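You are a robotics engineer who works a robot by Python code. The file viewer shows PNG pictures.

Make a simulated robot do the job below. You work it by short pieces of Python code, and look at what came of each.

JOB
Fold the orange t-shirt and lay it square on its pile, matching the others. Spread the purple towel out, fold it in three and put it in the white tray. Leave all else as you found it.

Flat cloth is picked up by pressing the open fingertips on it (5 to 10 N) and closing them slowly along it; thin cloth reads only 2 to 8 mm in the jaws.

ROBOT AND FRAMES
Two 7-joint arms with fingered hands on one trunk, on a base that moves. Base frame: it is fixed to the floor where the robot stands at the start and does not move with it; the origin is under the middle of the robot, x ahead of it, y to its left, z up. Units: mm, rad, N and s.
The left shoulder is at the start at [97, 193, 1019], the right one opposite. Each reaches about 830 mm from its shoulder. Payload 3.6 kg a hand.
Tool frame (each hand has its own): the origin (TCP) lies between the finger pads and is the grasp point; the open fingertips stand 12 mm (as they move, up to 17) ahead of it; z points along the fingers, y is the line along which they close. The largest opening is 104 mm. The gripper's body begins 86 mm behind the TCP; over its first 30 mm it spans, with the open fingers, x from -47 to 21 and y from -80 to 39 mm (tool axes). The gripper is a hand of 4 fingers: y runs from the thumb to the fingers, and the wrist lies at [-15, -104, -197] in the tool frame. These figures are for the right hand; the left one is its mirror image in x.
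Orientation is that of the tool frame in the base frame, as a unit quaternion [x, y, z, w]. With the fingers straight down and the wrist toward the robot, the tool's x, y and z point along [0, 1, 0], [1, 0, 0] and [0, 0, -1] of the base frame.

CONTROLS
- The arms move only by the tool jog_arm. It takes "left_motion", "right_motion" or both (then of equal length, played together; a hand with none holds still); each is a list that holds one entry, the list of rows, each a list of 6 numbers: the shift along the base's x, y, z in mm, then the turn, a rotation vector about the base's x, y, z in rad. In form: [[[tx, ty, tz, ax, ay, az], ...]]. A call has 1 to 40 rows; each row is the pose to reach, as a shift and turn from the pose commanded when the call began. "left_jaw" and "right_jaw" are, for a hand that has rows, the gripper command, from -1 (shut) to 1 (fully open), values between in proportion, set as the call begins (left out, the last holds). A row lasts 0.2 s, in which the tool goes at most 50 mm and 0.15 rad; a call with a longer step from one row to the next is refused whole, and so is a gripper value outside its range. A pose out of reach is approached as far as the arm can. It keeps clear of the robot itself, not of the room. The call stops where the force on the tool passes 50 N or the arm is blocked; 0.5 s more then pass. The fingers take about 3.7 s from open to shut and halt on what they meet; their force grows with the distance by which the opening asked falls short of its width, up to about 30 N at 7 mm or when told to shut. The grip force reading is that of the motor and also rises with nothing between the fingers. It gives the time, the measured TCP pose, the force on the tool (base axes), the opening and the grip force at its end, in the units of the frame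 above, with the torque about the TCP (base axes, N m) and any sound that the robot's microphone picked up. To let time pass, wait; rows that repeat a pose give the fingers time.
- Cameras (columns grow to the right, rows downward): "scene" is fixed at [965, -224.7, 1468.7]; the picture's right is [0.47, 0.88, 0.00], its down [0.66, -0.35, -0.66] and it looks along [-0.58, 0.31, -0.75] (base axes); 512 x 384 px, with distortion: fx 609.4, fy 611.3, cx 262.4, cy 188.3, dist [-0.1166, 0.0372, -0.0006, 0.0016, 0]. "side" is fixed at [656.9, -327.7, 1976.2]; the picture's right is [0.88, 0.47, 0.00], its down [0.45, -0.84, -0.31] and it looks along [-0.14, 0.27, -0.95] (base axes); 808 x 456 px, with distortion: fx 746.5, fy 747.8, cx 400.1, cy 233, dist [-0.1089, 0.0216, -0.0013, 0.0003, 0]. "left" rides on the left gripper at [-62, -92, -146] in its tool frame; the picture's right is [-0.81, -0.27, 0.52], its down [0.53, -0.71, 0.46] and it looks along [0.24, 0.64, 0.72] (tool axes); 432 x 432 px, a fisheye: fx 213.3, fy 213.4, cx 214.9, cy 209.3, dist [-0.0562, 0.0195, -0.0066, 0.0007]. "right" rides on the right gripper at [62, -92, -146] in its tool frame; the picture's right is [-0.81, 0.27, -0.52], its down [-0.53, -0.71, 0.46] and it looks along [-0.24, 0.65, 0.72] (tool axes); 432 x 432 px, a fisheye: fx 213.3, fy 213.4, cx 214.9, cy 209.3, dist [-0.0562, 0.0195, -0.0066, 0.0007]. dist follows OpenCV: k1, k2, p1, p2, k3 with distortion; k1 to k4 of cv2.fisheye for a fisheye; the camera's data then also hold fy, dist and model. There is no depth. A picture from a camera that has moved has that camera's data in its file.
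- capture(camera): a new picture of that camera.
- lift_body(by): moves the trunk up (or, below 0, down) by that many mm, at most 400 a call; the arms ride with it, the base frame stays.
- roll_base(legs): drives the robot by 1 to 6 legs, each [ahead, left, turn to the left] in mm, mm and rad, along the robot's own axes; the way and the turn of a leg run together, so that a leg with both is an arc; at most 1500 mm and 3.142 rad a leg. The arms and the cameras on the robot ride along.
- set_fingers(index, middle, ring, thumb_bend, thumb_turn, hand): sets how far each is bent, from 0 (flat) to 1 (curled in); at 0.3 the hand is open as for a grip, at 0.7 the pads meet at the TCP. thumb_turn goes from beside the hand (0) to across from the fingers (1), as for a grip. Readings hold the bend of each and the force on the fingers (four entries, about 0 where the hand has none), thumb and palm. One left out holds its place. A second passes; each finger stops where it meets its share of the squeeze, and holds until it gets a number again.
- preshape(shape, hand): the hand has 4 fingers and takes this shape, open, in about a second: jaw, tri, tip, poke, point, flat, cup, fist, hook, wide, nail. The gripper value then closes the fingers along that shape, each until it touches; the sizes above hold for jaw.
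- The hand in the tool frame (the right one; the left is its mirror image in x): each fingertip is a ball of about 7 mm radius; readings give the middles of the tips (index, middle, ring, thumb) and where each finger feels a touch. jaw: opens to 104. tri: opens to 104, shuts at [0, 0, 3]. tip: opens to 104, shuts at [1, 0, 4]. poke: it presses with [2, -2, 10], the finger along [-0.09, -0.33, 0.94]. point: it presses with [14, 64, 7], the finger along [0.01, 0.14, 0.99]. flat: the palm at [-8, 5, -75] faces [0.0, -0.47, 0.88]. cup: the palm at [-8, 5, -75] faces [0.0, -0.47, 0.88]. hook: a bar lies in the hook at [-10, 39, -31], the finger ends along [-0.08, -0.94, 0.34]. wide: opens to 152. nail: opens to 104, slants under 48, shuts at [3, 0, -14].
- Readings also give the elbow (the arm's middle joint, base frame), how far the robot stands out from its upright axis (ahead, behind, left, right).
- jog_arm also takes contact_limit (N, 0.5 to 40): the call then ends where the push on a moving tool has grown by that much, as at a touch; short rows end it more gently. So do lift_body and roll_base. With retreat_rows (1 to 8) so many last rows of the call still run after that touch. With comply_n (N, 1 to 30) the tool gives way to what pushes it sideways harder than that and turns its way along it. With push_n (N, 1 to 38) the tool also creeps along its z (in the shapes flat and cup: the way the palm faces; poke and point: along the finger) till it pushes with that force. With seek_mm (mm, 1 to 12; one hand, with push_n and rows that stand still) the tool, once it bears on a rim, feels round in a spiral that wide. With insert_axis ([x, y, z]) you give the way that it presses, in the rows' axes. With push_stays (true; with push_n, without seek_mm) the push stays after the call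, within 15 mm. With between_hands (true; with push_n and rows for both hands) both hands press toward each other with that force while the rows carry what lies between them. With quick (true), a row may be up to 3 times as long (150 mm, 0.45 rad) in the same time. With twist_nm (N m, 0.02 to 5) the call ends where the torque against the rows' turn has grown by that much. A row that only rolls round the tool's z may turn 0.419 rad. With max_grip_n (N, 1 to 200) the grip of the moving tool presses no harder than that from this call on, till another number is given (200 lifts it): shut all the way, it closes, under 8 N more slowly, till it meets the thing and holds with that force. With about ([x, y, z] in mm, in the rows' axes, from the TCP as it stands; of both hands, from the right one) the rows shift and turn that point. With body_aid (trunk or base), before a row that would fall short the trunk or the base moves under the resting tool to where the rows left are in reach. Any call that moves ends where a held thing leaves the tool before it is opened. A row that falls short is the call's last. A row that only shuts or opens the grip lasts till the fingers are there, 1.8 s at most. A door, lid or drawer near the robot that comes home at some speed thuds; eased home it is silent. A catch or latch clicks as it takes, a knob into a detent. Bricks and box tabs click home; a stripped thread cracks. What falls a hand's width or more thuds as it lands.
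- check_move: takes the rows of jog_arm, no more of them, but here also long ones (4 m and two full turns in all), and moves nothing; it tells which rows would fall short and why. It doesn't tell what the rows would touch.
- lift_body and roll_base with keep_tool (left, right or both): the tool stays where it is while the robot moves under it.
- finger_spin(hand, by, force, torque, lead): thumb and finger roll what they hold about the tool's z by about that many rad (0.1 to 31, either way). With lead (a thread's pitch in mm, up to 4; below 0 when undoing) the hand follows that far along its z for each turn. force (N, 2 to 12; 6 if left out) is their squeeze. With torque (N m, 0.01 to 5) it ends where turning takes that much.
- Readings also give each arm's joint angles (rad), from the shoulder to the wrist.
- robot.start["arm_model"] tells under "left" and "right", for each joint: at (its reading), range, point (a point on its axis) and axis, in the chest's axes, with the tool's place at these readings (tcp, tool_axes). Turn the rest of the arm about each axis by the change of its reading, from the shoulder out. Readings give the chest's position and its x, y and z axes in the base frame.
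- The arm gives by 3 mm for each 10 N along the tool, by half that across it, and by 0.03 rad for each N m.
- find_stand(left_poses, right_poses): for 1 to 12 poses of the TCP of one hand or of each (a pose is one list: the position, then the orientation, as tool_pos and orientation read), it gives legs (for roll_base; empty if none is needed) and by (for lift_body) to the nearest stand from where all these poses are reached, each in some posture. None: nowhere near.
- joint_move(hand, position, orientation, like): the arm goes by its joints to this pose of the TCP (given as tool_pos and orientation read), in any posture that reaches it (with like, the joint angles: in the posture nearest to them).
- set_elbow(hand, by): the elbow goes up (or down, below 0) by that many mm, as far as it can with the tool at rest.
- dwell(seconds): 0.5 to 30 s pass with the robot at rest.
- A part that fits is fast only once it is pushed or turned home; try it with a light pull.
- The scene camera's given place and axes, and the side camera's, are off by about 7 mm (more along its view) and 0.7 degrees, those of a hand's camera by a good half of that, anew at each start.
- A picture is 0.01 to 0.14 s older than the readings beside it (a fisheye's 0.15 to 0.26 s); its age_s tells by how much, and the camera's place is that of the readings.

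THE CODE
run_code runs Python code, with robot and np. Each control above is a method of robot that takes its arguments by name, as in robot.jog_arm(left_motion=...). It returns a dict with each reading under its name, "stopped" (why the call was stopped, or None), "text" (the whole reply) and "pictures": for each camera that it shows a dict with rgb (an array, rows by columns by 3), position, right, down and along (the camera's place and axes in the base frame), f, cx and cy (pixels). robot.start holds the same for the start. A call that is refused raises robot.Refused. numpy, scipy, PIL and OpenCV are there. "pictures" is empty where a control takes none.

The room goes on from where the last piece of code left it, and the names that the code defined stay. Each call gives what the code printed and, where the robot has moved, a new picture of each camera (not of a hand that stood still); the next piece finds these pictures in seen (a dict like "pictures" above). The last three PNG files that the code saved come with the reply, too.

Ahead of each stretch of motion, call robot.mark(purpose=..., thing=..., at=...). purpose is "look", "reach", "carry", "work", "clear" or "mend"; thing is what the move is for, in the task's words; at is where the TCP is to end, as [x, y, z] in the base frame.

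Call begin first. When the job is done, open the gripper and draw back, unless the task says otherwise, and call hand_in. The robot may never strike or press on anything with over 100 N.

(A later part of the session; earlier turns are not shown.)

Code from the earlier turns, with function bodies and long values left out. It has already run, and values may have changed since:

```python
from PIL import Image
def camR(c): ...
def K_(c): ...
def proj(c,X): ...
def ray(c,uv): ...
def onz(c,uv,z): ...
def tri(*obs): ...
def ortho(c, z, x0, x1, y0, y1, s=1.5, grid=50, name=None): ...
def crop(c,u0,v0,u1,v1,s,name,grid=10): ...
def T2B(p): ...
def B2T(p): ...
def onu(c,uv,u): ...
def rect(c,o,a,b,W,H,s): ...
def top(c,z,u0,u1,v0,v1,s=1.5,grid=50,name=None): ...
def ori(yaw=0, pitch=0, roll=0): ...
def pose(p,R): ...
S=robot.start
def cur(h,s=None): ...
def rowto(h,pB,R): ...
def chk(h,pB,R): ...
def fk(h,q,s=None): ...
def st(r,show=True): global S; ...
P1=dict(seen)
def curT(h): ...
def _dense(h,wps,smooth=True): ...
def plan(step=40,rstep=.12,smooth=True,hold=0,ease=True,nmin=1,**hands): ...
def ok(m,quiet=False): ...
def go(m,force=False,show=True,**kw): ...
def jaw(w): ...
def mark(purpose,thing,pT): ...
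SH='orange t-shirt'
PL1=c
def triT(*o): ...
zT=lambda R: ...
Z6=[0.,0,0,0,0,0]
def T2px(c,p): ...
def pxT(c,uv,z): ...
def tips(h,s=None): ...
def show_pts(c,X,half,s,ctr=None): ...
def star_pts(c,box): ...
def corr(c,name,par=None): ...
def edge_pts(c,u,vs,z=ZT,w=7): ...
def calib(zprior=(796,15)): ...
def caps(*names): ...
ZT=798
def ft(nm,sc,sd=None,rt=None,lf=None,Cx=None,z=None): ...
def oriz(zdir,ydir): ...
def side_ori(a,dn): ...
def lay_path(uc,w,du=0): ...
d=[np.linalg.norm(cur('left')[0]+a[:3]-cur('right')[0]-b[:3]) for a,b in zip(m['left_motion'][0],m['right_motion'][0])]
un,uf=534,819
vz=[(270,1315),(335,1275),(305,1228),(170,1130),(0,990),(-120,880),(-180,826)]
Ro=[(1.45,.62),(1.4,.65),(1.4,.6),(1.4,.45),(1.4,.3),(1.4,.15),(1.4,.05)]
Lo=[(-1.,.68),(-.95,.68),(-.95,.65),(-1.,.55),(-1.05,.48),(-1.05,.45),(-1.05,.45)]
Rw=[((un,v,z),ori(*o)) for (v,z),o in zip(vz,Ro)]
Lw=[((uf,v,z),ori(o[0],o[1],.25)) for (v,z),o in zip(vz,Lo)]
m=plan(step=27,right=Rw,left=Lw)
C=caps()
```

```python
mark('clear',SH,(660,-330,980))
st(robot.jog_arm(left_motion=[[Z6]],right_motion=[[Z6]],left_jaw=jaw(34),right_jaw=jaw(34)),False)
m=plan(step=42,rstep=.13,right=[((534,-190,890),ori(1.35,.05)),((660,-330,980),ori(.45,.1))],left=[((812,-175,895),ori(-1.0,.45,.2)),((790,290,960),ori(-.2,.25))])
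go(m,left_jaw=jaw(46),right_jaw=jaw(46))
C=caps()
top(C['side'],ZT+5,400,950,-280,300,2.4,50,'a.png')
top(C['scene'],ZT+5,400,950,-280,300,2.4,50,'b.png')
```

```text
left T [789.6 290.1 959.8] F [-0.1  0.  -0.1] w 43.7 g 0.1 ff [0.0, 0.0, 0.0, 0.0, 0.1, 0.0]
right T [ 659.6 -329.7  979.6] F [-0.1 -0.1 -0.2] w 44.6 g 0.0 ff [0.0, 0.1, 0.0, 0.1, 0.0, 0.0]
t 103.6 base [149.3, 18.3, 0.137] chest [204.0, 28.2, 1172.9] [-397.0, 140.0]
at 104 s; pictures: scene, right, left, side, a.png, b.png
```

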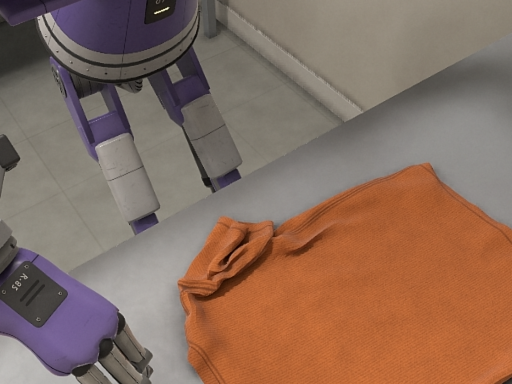

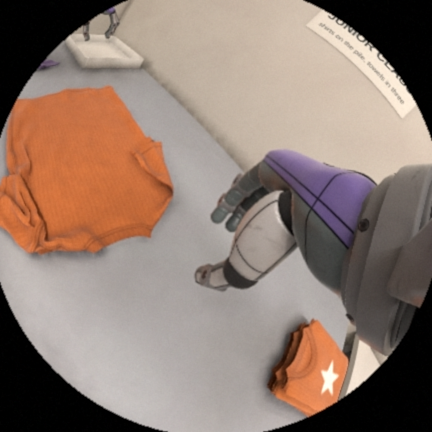

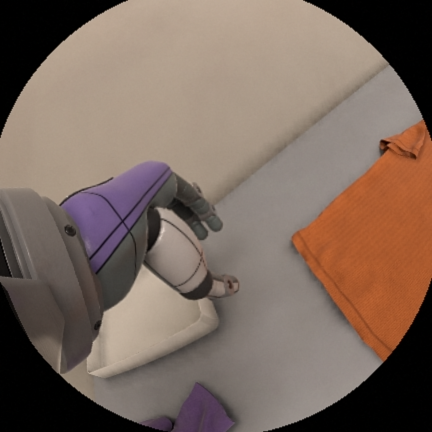

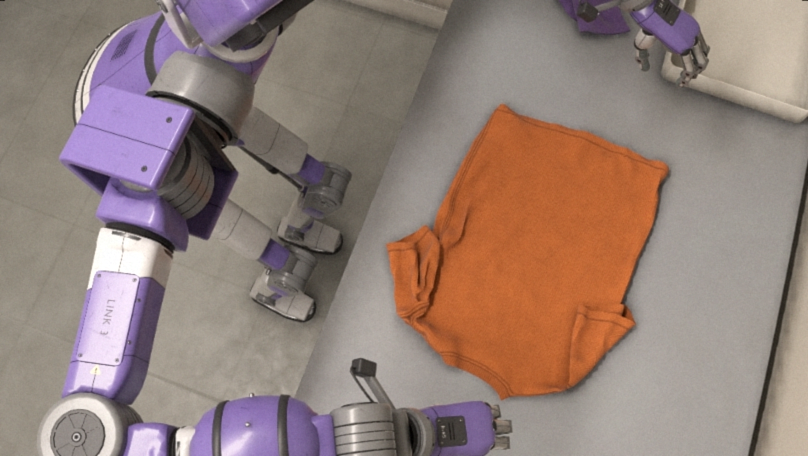

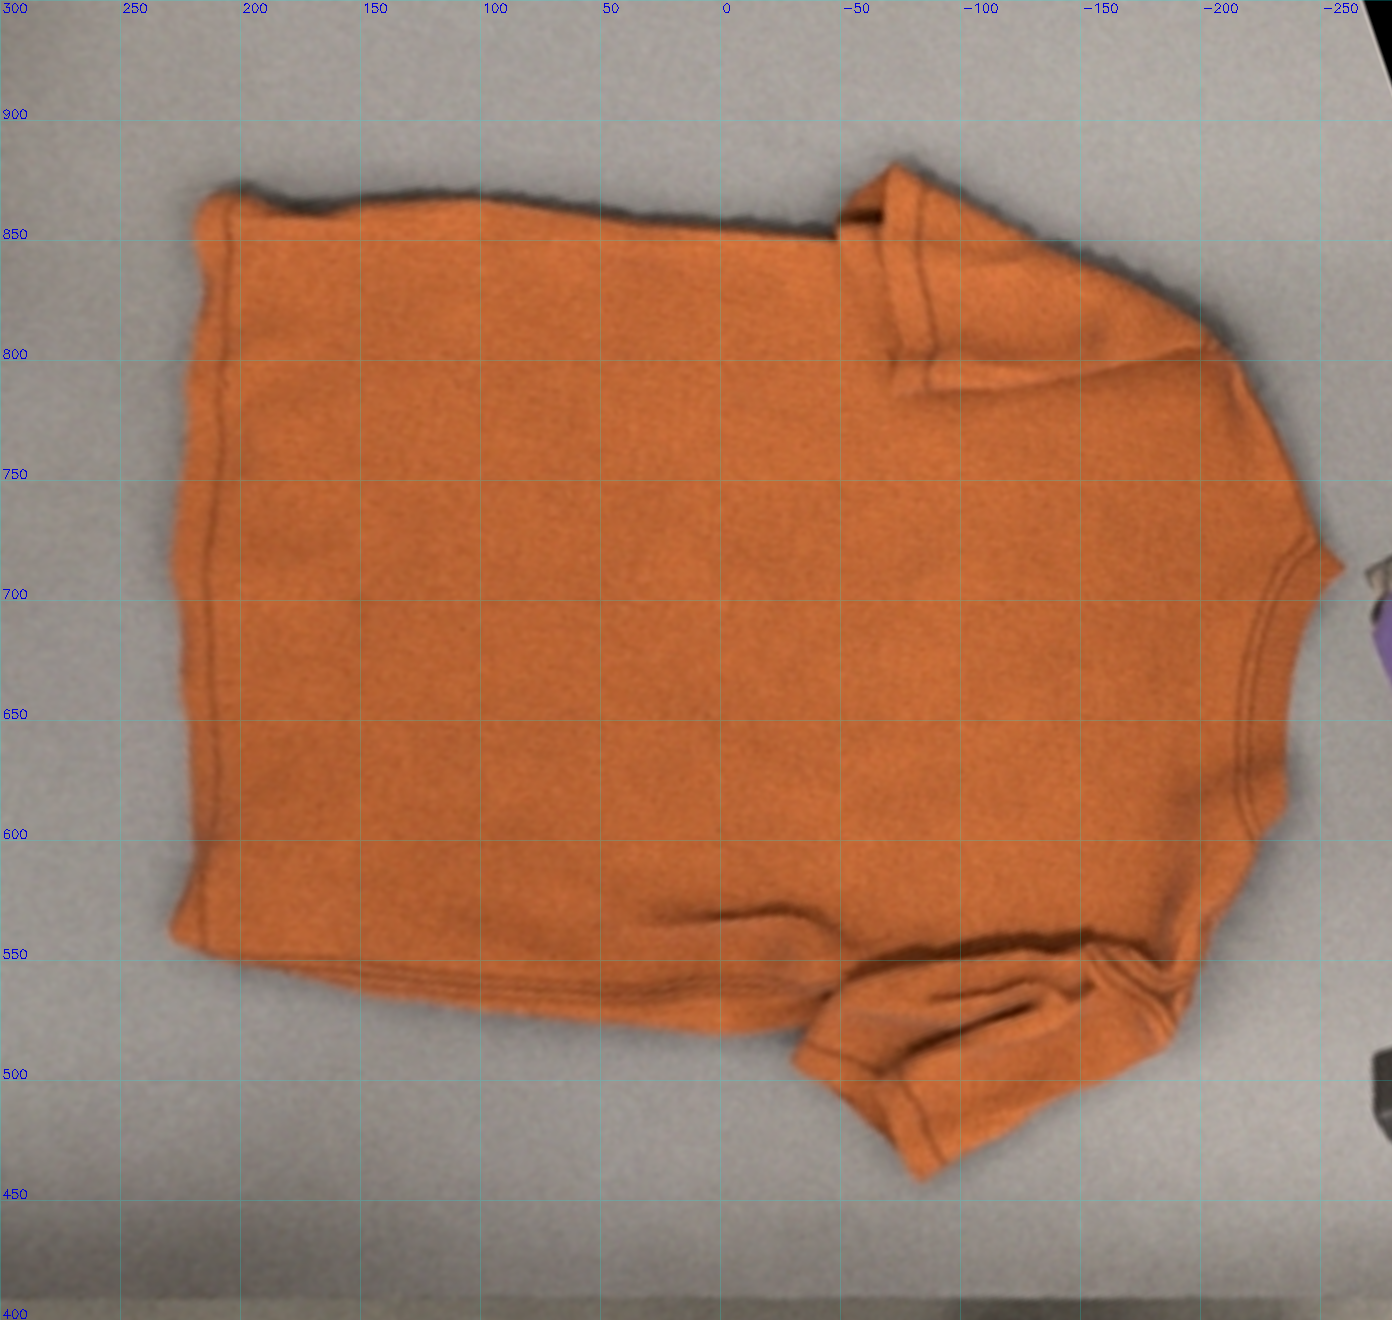

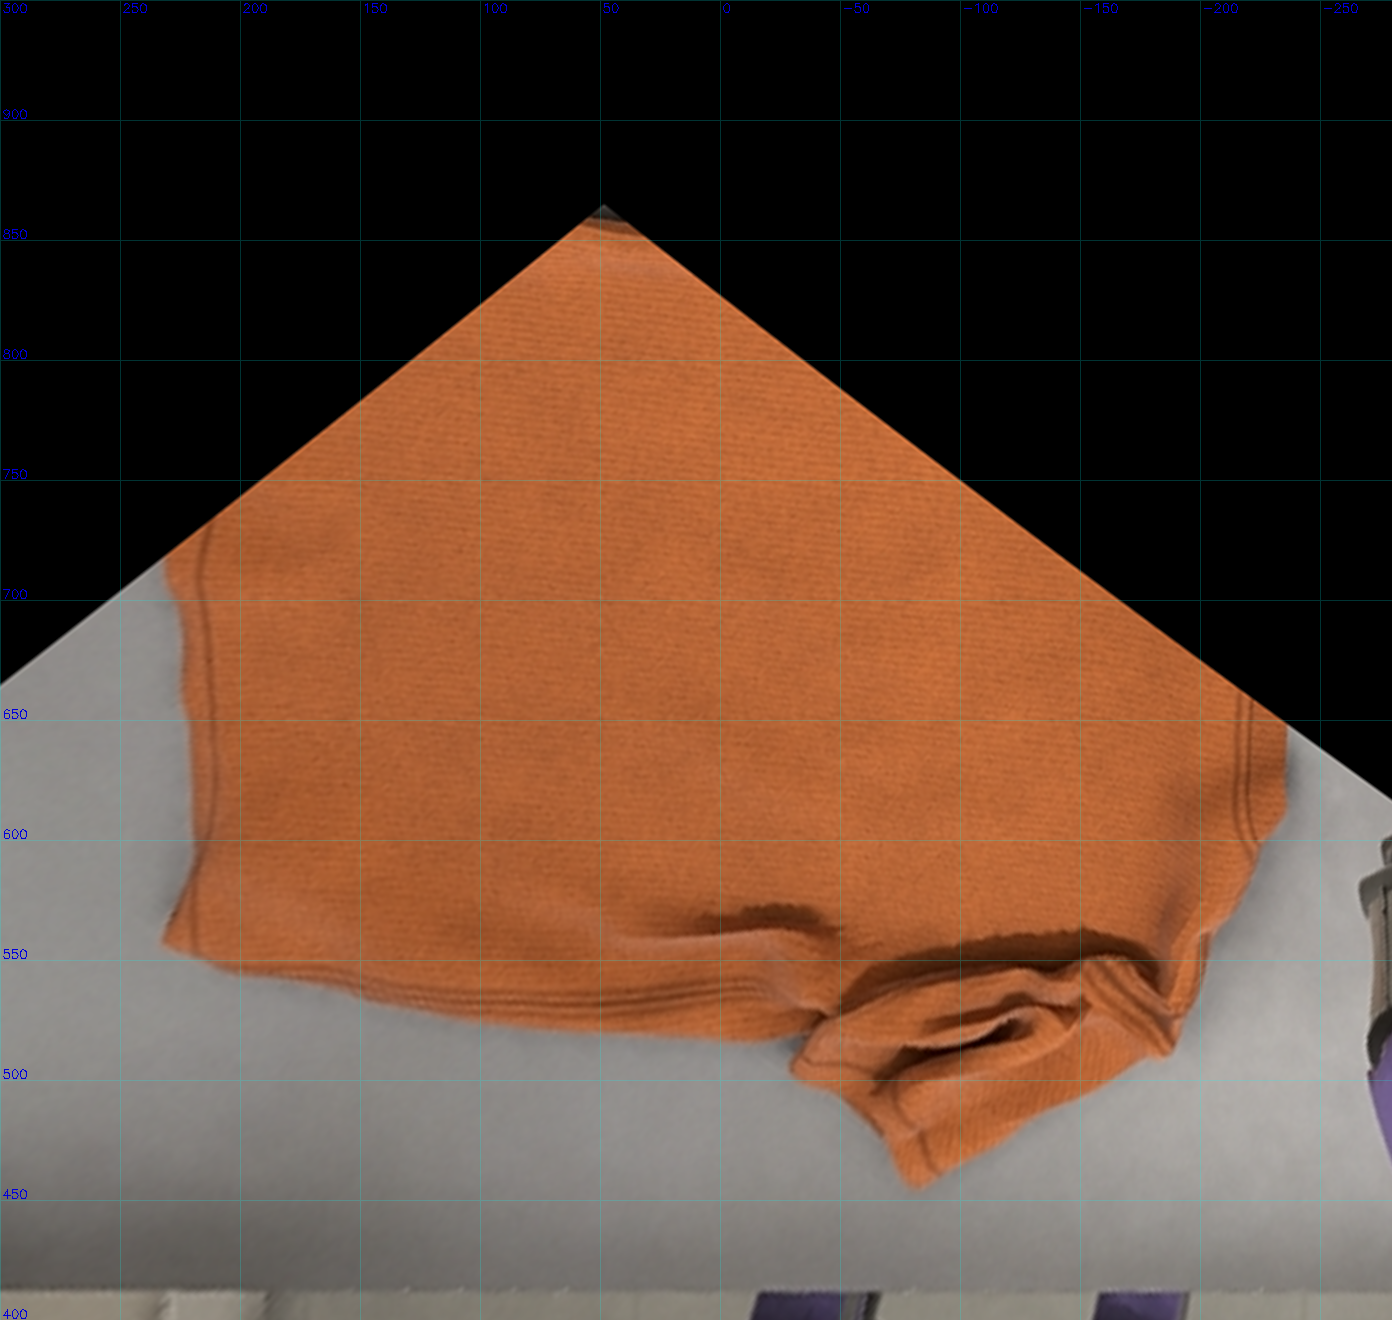

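```python
CF=C
crop(C['right'],255,305,365,425,9,'a.png')
pl=corr(PL1,'left'); pr=corr(P1['right'],'right')
print('star top',triT((pl,(267.5,55.5)),(pr,(287.3,261)),(C['right'],(320.5,372))))
print('star leg near',triT((pl,(285,43.5)),(pr,(305,281.3)),(C['right'],(331.5,395))))
print('star arm near',triT((pl,(283.5,49)),(pr,(294.5,280.3)),(C['right'],(320,394))))
ims=[top(c,850,620,920,-880,-540,2.4,50) for c in (C['right'],pr)]
Image.fromarray(np.hstack(ims)).save('b.png')
```

```text
star top (array([ 750.6, -693.3,  865.4]), [1.6, 2.2, 1.9])
star leg near (array([ 720.9, -790.5,  864.4]), [5.8, 0.9, 5.0])
star arm near (array([ 708.5, -740.4,  860.7]), [1.2, 1.2, 2.2])
at 104 s; pictures: a.png, b.png
```

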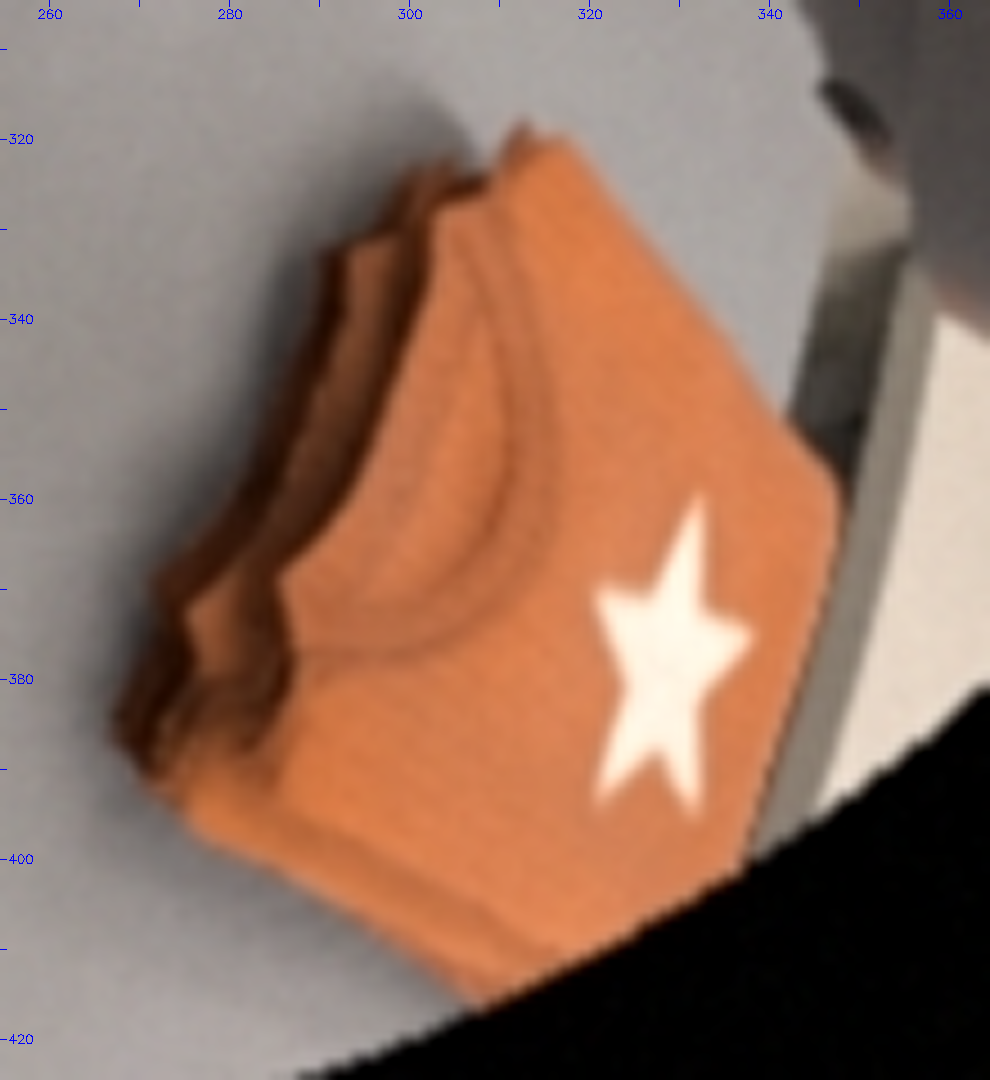

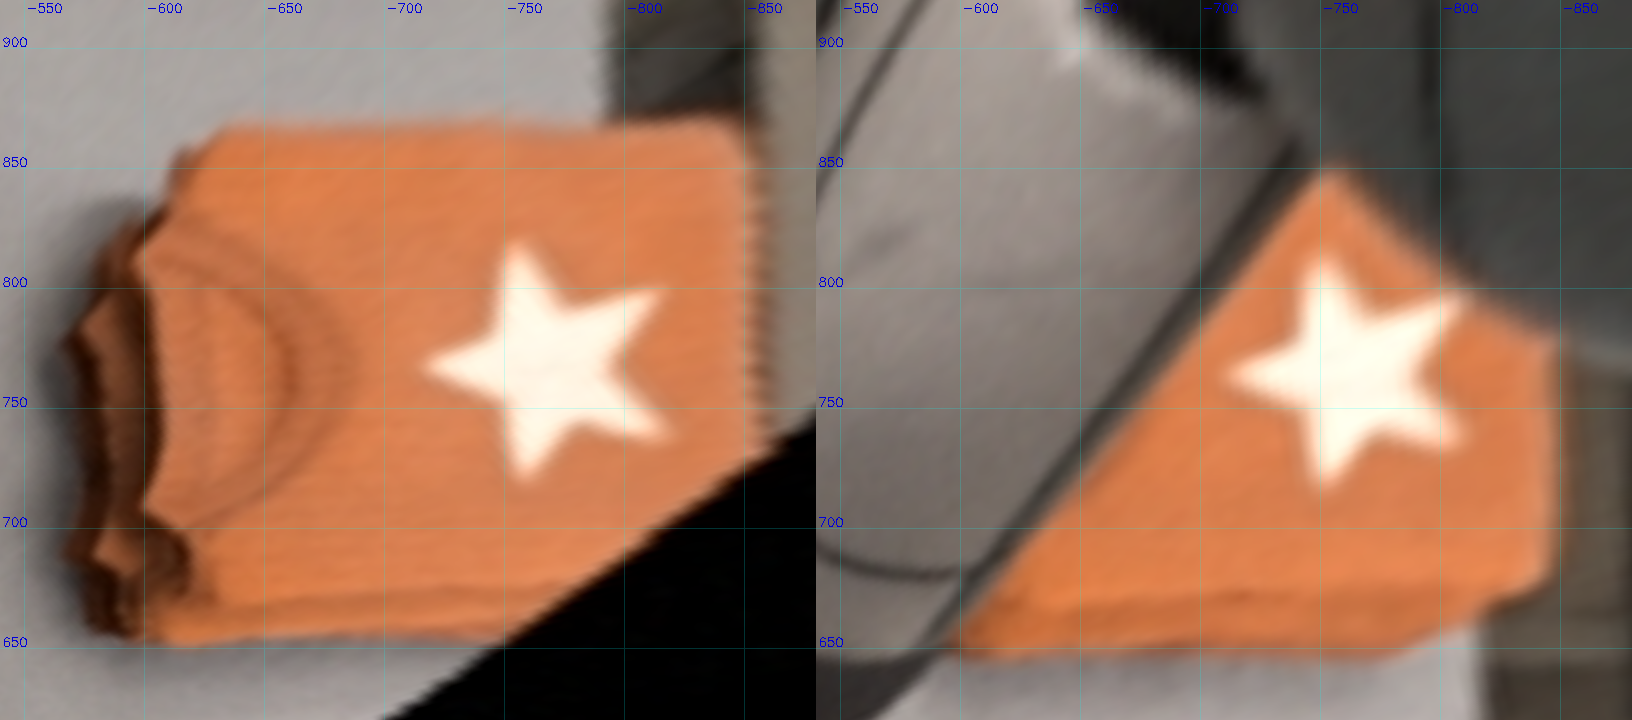

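```python
YS=-0.085; nS=np.array([np.cos(YS),np.sin(YS),0]); Rs=ori(YS)
gR=np.array([813,-188,823.]); gL=np.array([859,200,823.])
mark('reach',SH,gR)
m=plan(step=36,right=[(gR+[-10,-10,50],Rs),(gR,Rs)],left=[(gL+[-5,5,50],Rs),(gL,Rs)])
go(m,left_jaw=jaw(36),right_jaw=jaw(36))
print(S['left_fingertips'],S['right_fingertips'])
c=caps('left','right')
Image.fromarray(np.hstack([crop(c['left'],150,170,310,330,5,None),crop(c['right'],120,170,280,330,5,None)])).save('a.png')
```

```text
left T [859.1 199.3 823.4] F [0.2 0.3 0. ] w 38.4 g 0.1 ff [0.0, 0.1, 0.0, 0.0, 0.0, 0.0]
right T [ 813.6 -187.6  823.4] F [-0.4 -0.4 -0.1] w 37.1 g 0.0 ff [0.0, 0.1, 0.0, 0.0, 0.0, 0.0]
t 105.9 base [149.3, 18.3, 0.137] chest [203.8, 28.2, 1173.7] [-397.0, 140.0]
[[-6.5, 25.4, 4.2], [10.8, 25.2, 3.7], [28.6, 25.7, 0.9], [-0.2, -26.0, 2.6]] [[6.0, 24.5, 4.5], [-10.8, 24.6, 3.8], [-27.9, 26.1, 0.0], [0.2, -26.0, 3.2]]
at 106 s; pictures: scene, right, left, side, a.png
```

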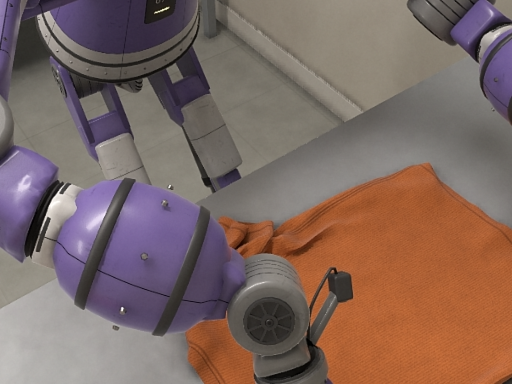

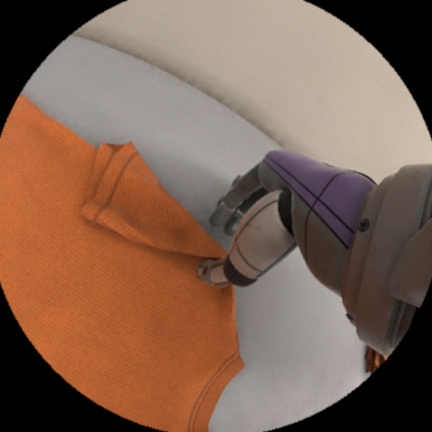

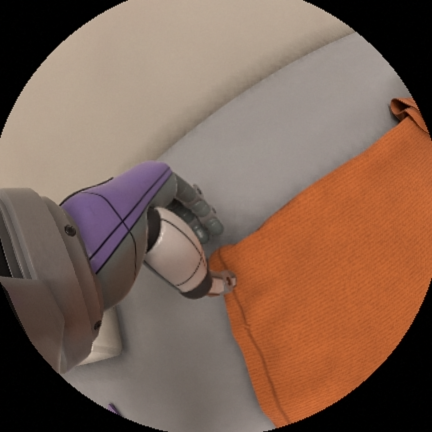

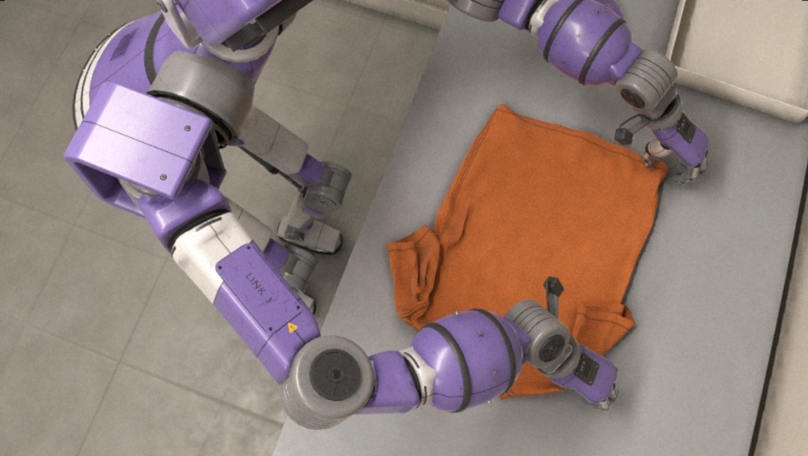

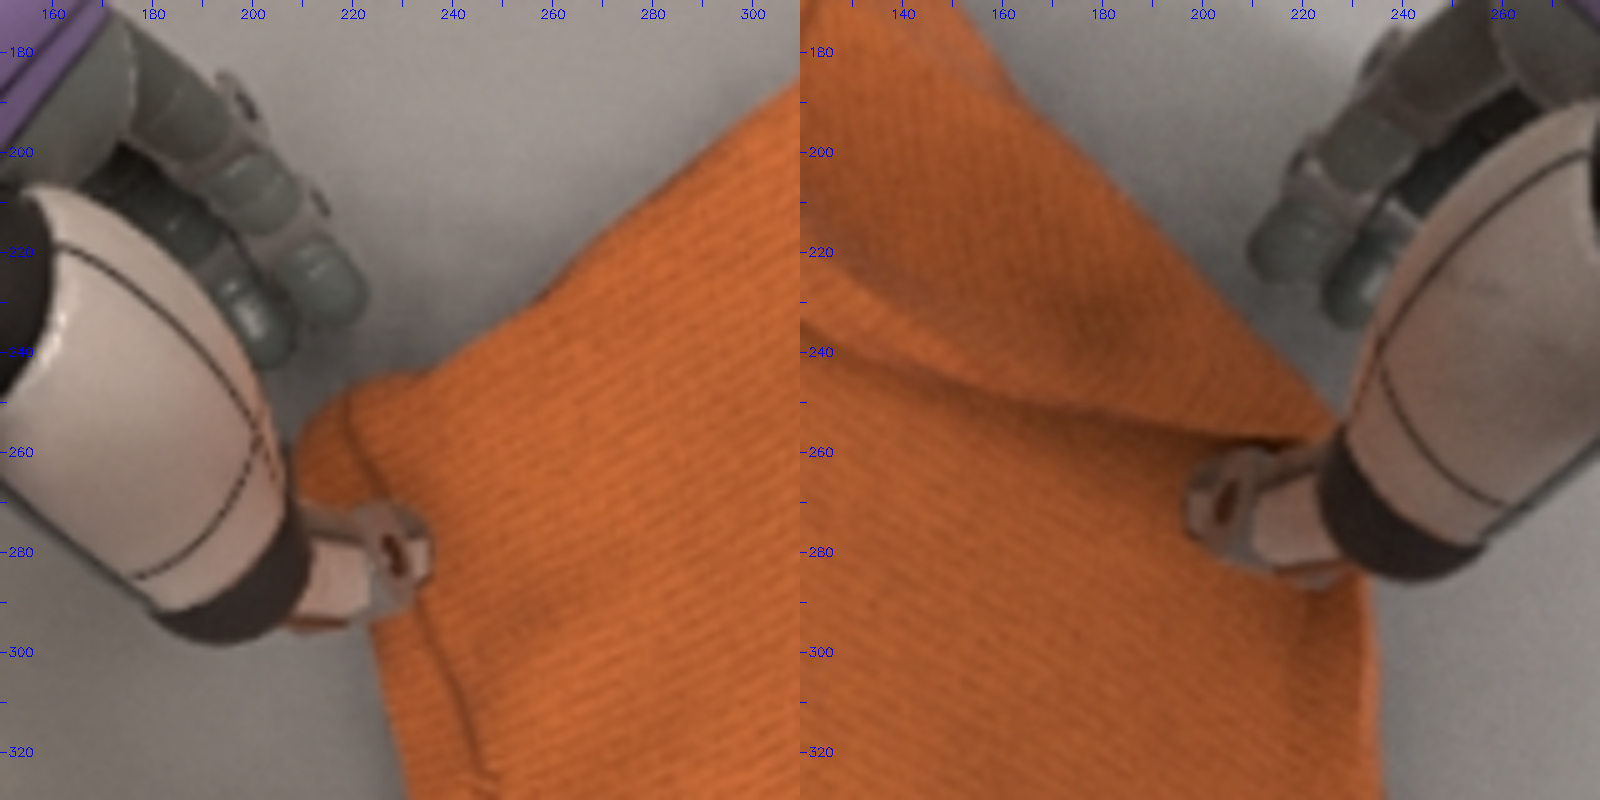

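```python
def press(hands,n=8,f=6):
    return st(robot.jog_arm(**{h+'_motion':[[Z6]*n] for h in hands},push_n=f))
def pinch(slides,n=7,extra=3,f=6,grip=14):
    m={}
    for h,d in slides.items():
        dB=T2B(d); m[h+'_motion']=[[[float(x) for x in dB*min(1,(i+1)/n)]+[0.,0.,0.] for i in range(n+extra)]]; m[h+'_jaw']=-1
    r=st(robot.jog_arm(**m,push_n=f,max_grip_n=grip))
    for h in slides: print(h,r[h+'_fingertips'])
    return r
def handcrops(name='a.png',hs=('left','right')):
    c=caps(*hs)
    Image.fromarray(np.hstack([crop(c[h],*((150,170,310,330) if h=='left' else (120,170,280,330)),5,None) for h in hs])).save(name); return c
mark('work',SH,(796,-187,810))
press(['left','right'])
pinch({'left':-16*nS,'right':-16*nS})
handcrops();
```

```text
left T [859.1 199.8 813.6] F [-0.  -0.1  6.8] w 36.9 g 0.1 ff [0.0, 0.0, 0.0, 0.1, 0.0, 0.0]
right T [ 813.3 -187.2  812.8] F [-0.5  0.1  7.3] w 35.4 g 0.1 ff [0.1, 0.0, 0.0, 0.0, 0.0, 0.0]
t 107.9 base [149.3, 18.4, 0.137] chest [202.6, 28.0, 1173.7] [-397.0, 140.0]
left T [843.5 200.9 814.2] F [ 0.1 -0.7  5.8] w 0.0 g 13.9 ff [0.0, 1.7, 0.0, 0.1, 0.0, 0.1]
right T [ 798.3 -186.2  813.5] F [0.8 0.3 5.2] w 0.0 g 13.8 ff [0.0, 0.0, 0.1, 0.1, 0.0, 0.0]
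t 110.5 base [149.3, 18.3, 0.137] chest [203.0, 27.9, 1173.7] [-397.0, 140.0]
left [[-7.0, 6.2, 2.8], [12.0, 4.7, 5.5], [27.8, -1.0, 0.1], [0.8, -8.2, 4.1]]
right [[7.3, 2.0, 3.9], [-10.7, 4.3, 4.1], [-26.8, -1.3, -0.3], [-1.1, -8.9, 3.9]]
at 111 s; pictures: scene, right, left, side, a.png
```

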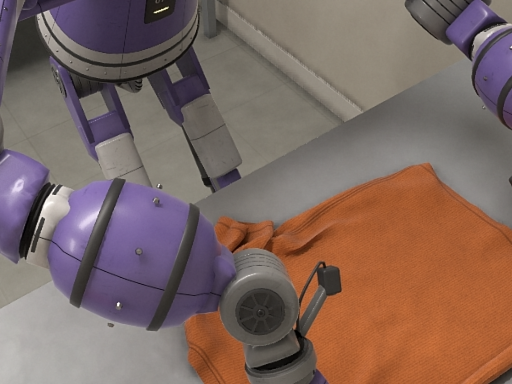

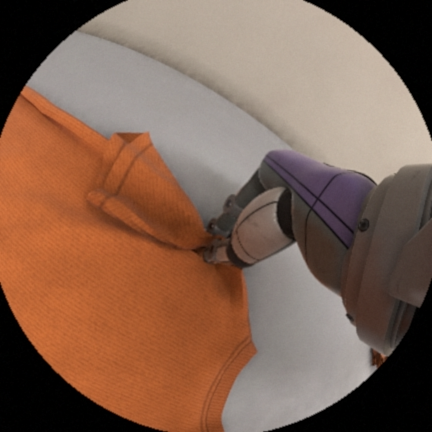

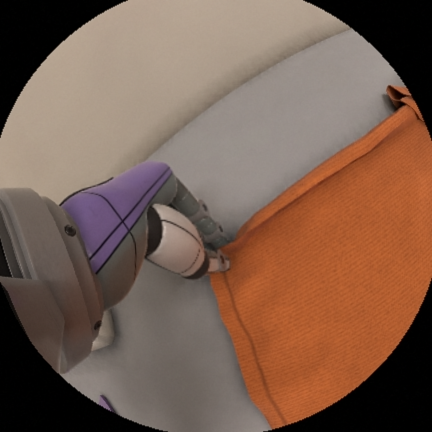

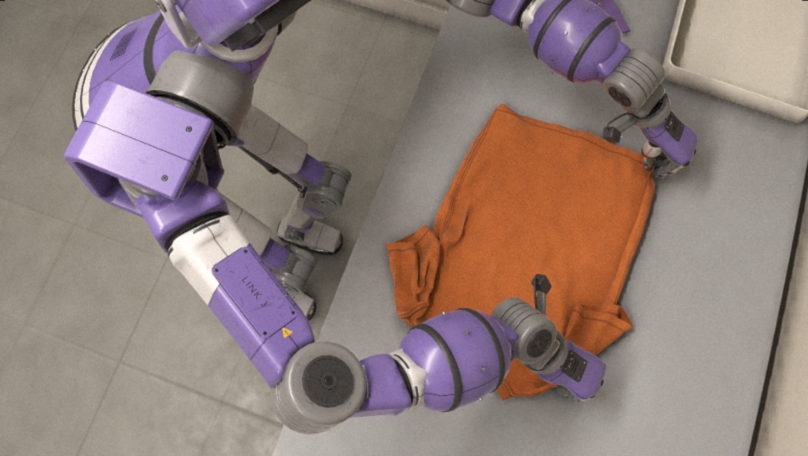

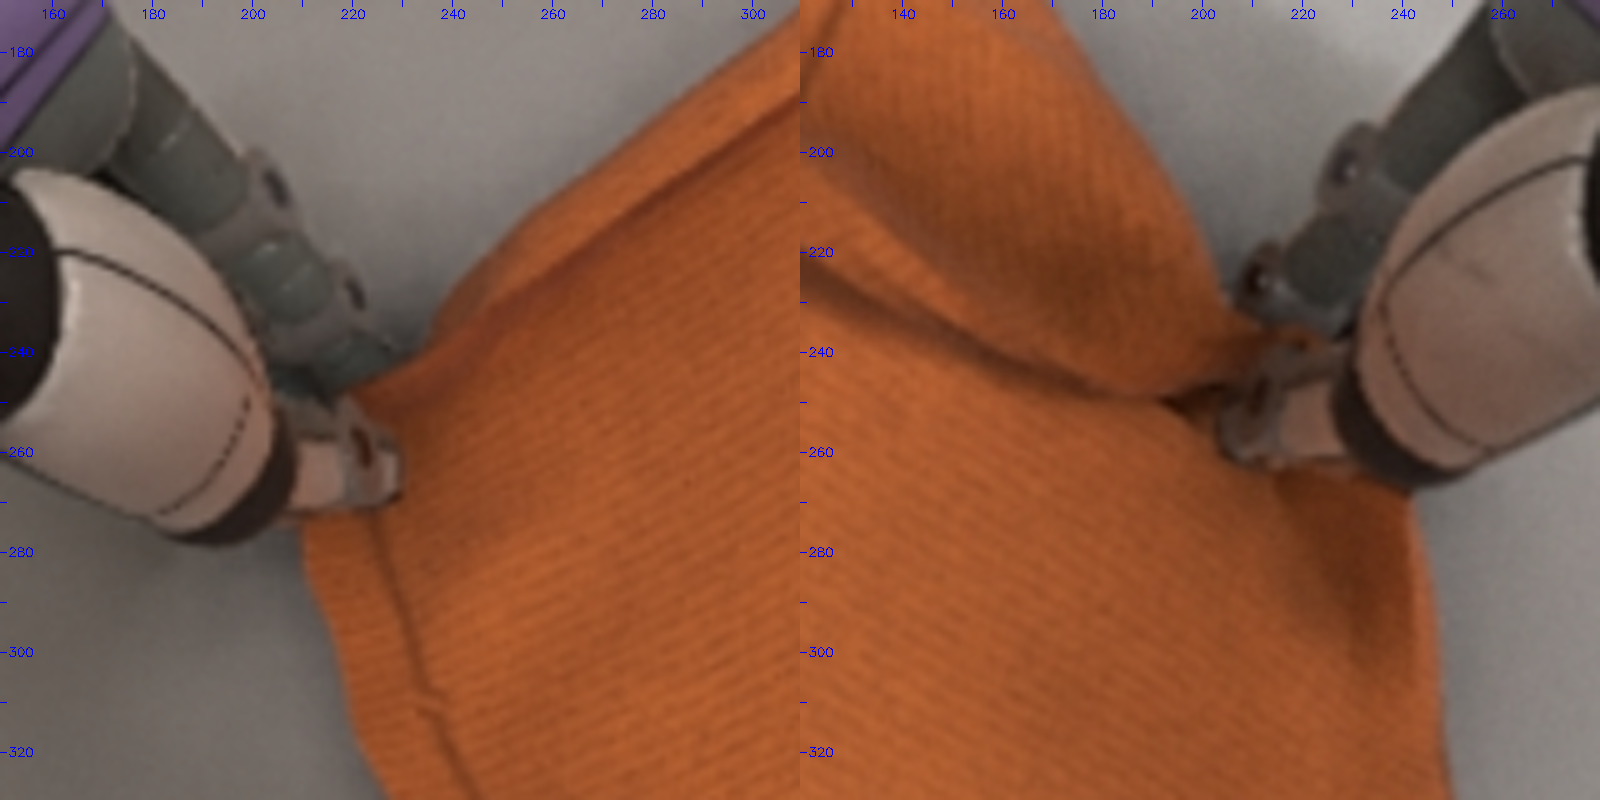

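```python
ZT=800
def arc(p0,dist,dirv,h,zend,yaw,p_end,dv=np.zeros(3),fr=(.12,.35,.62,.85,1.),hs=(.55,.95,1.,.62,0)):
    w=[]
    for f,k in zip(fr,hs):
        p=np.array(p0,float)+dirv*dist*f+dv*min(1,f*3); p[2]=p0[2]+(zend-p0[2])*f+h*k
        w.append((p,ori(yaw,p_end*f)))
    return w
aS=np.array([-nS[1],nS[0],0])
pl,_=curT('left'); pr,_=curT('right')
Lw=arc(pl,104,-nS,42,829,YS,.5,3*aS); Rw=arc(pr,84,-nS,36,831,YS,.5,-3*aS)
mark('work',SH,Rw[-1][0])
go(plan(step=14,rstep=.07,left=Lw,right=Rw))
C=caps()
top(C['side'],ZT+10,500,950,-280,300,2.4,50,'a.png')
Image.fromarray(np.hstack([top(C['left'],ZT+10,620,900,-100,260,2.2,50),top(C['right'],ZT+10,620,900,-270,90,2.2,50)])).save('b.png')
```

```text
left T [739.2 212.8 825.5] F [ 0.2 -0.   0. ] w 0.0 g 13.7 ff [0.1, 0.1, 0.0, 0.0, 0.0, 0.0]
right T [ 713.4 -182.3  827. ] F [-0.1  0.5  0.1] w 0.0 g 13.8 ff [0.0, 0.1, 0.0, 0.1, 0.0, 0.1]
t 113.5 base [149.3, 18.4, 0.137] chest [204.0, 28.2, 1172.6] [-397.0, 140.0]
at 113 s; pictures: scene, right, left, side, a.png, b.png
```

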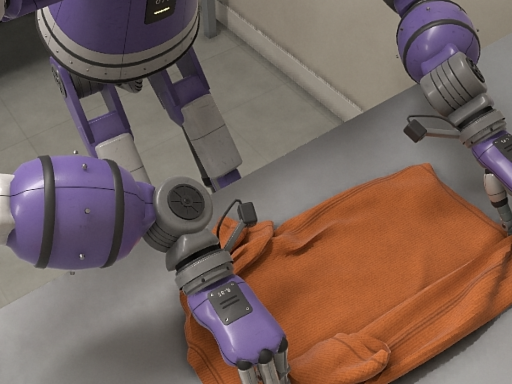

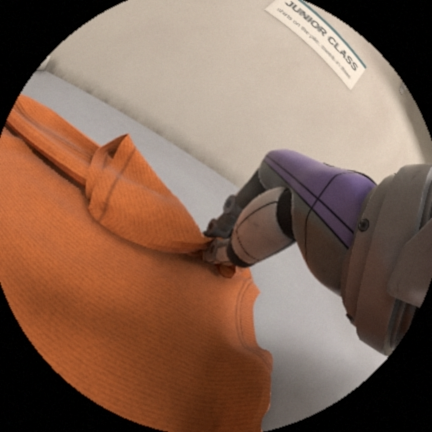

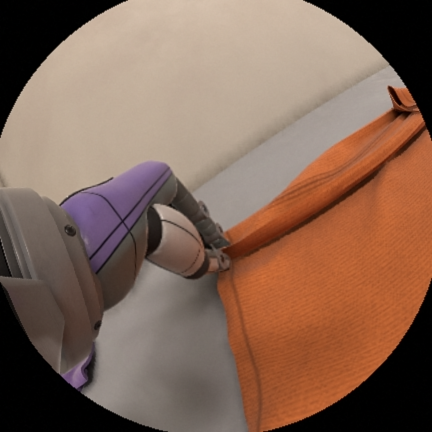

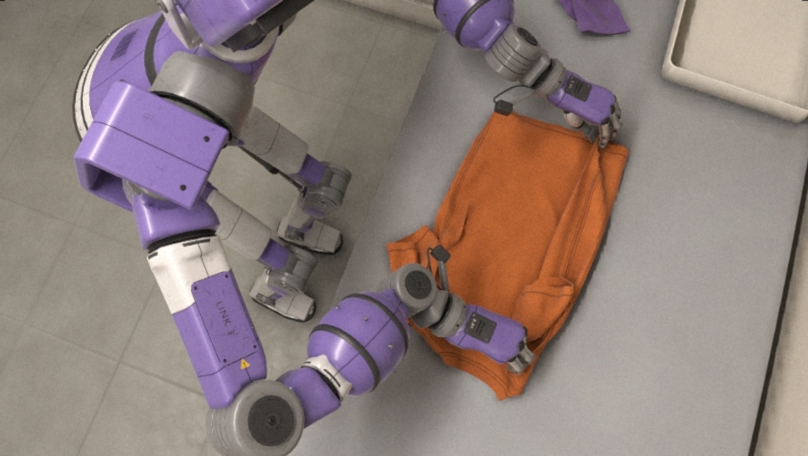

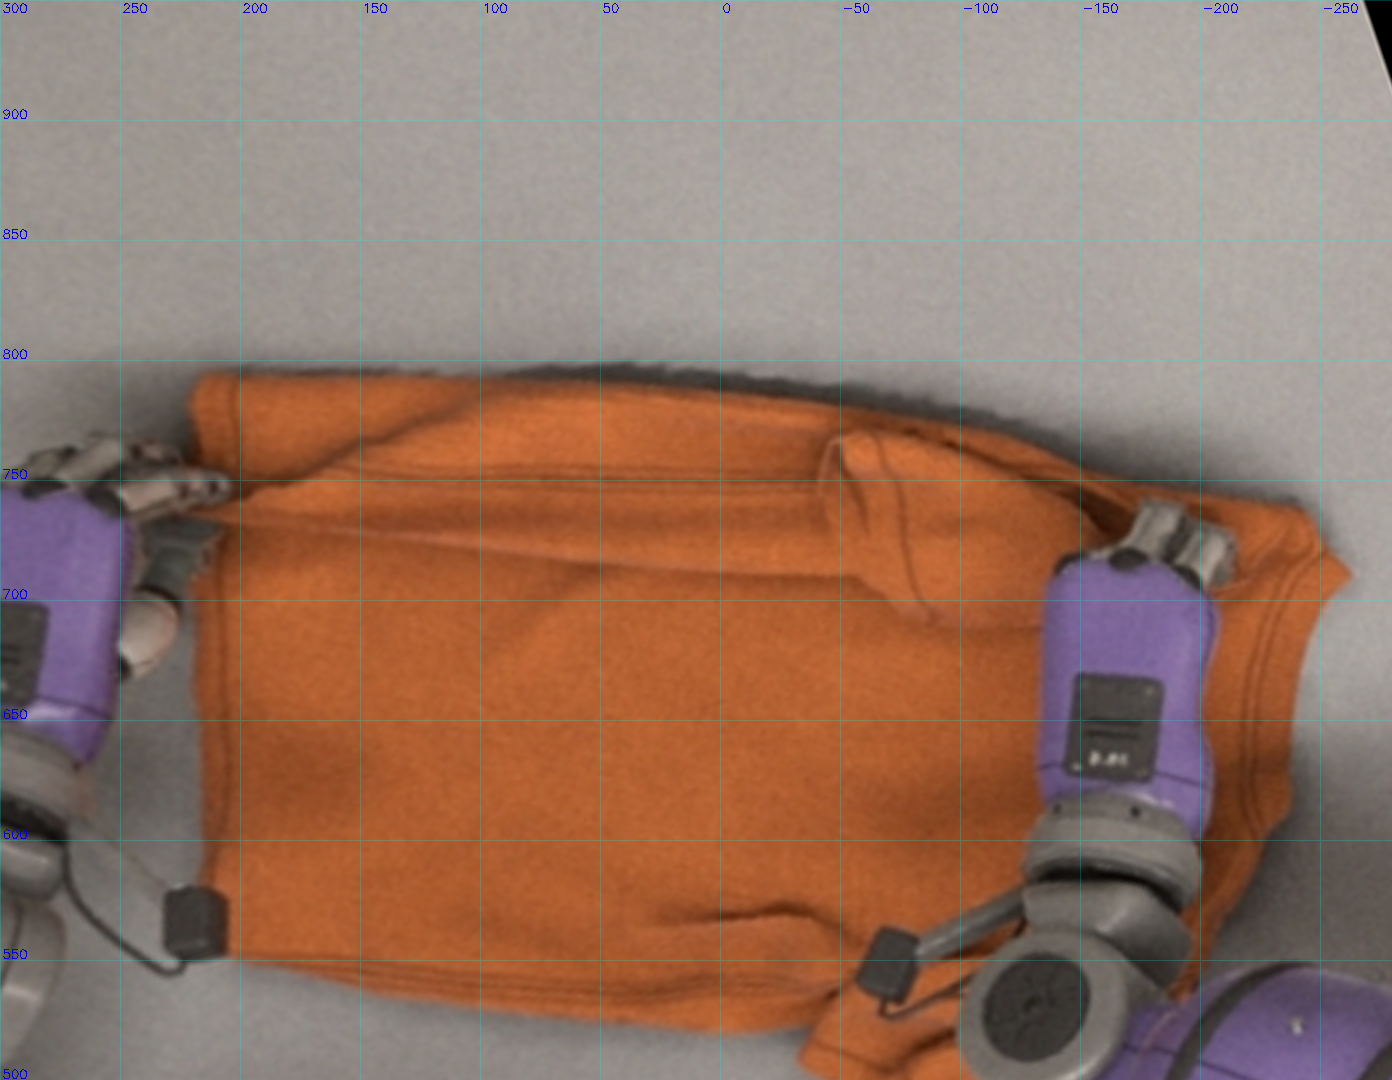

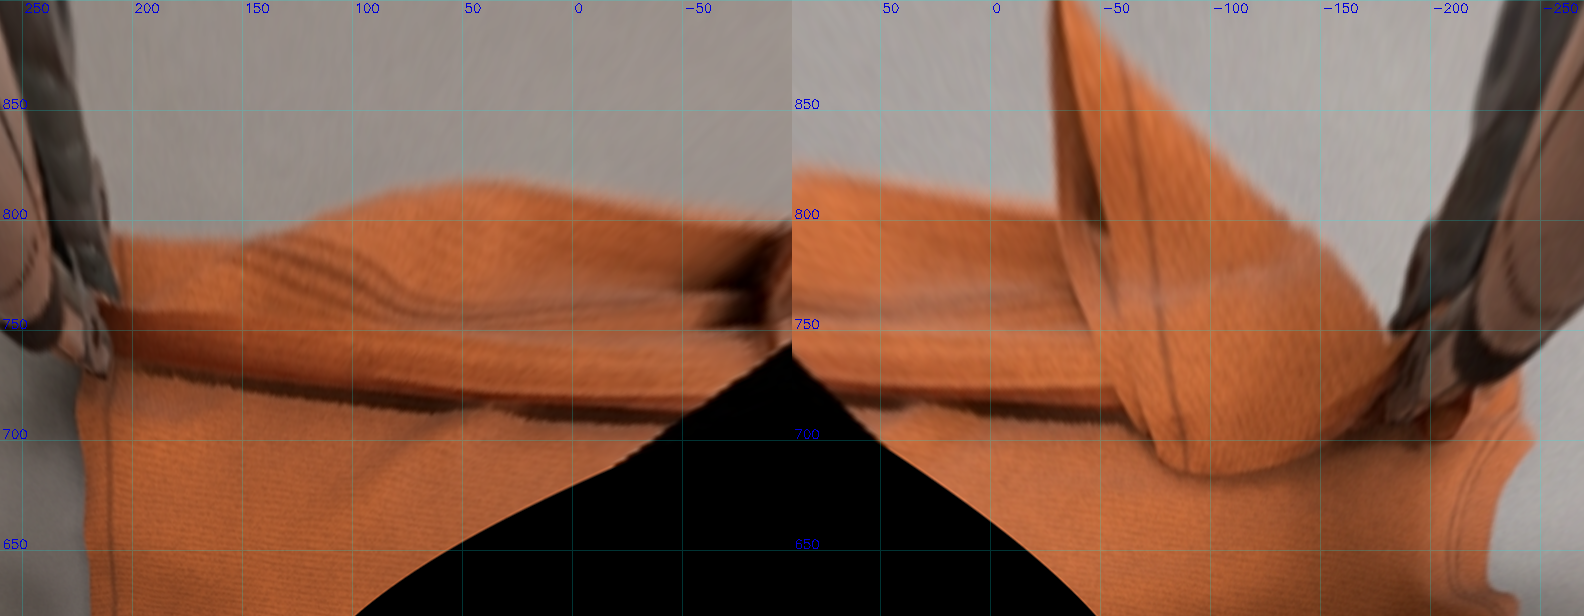

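```python
pl,Rl=curT('left'); pr,Rr=curT('right')
mark('clear',SH,pr+[-40,-30,90])
go(plan(left=[(pl+[-2,0,4],Rl)],right=[(pr+[-2,0,4],Rr)],hold=4),left_jaw=jaw(28),right_jaw=jaw(28),show=False)
go(plan(step=25,left=[(pl+[-22,5,40],Rl),((640,270,930),ori(YS,.2))],right=[(pr+[-22,-5,40],Rr),((690,-230,930),ori(.3,.2))]),left_jaw=jaw(38),right_jaw=jaw(44))
C=caps()
top(C['side'],ZT+10,430,880,-280,300,2.4,50,'a.png')
crop(C['scene'],250,260,450,384,6,'b.png')
crop(C['right'],20,90,240,310,5,'c.png')
```

```text
left T [639.4 270.  930.6] F [ 0.1 -0.2  0. ] w 35.5 g 0.1 ff [0.0, 0.1, 0.0, 0.0, 0.1, 0.0]
right T [ 690.1 -229.7  930.2] F [-0.2 -0.2  0.1] w 43.8 g 0.0 ff [0.1, 0.1, 0.0, 0.0, 0.1, 0.0]
t 116.7 base [149.3, 18.4, 0.137] chest [204.1, 28.3, 1172.2] [-397.0, 140.0]
at 117 s; pictures: scene, right, left, side, a.png, b.png, c.png
```

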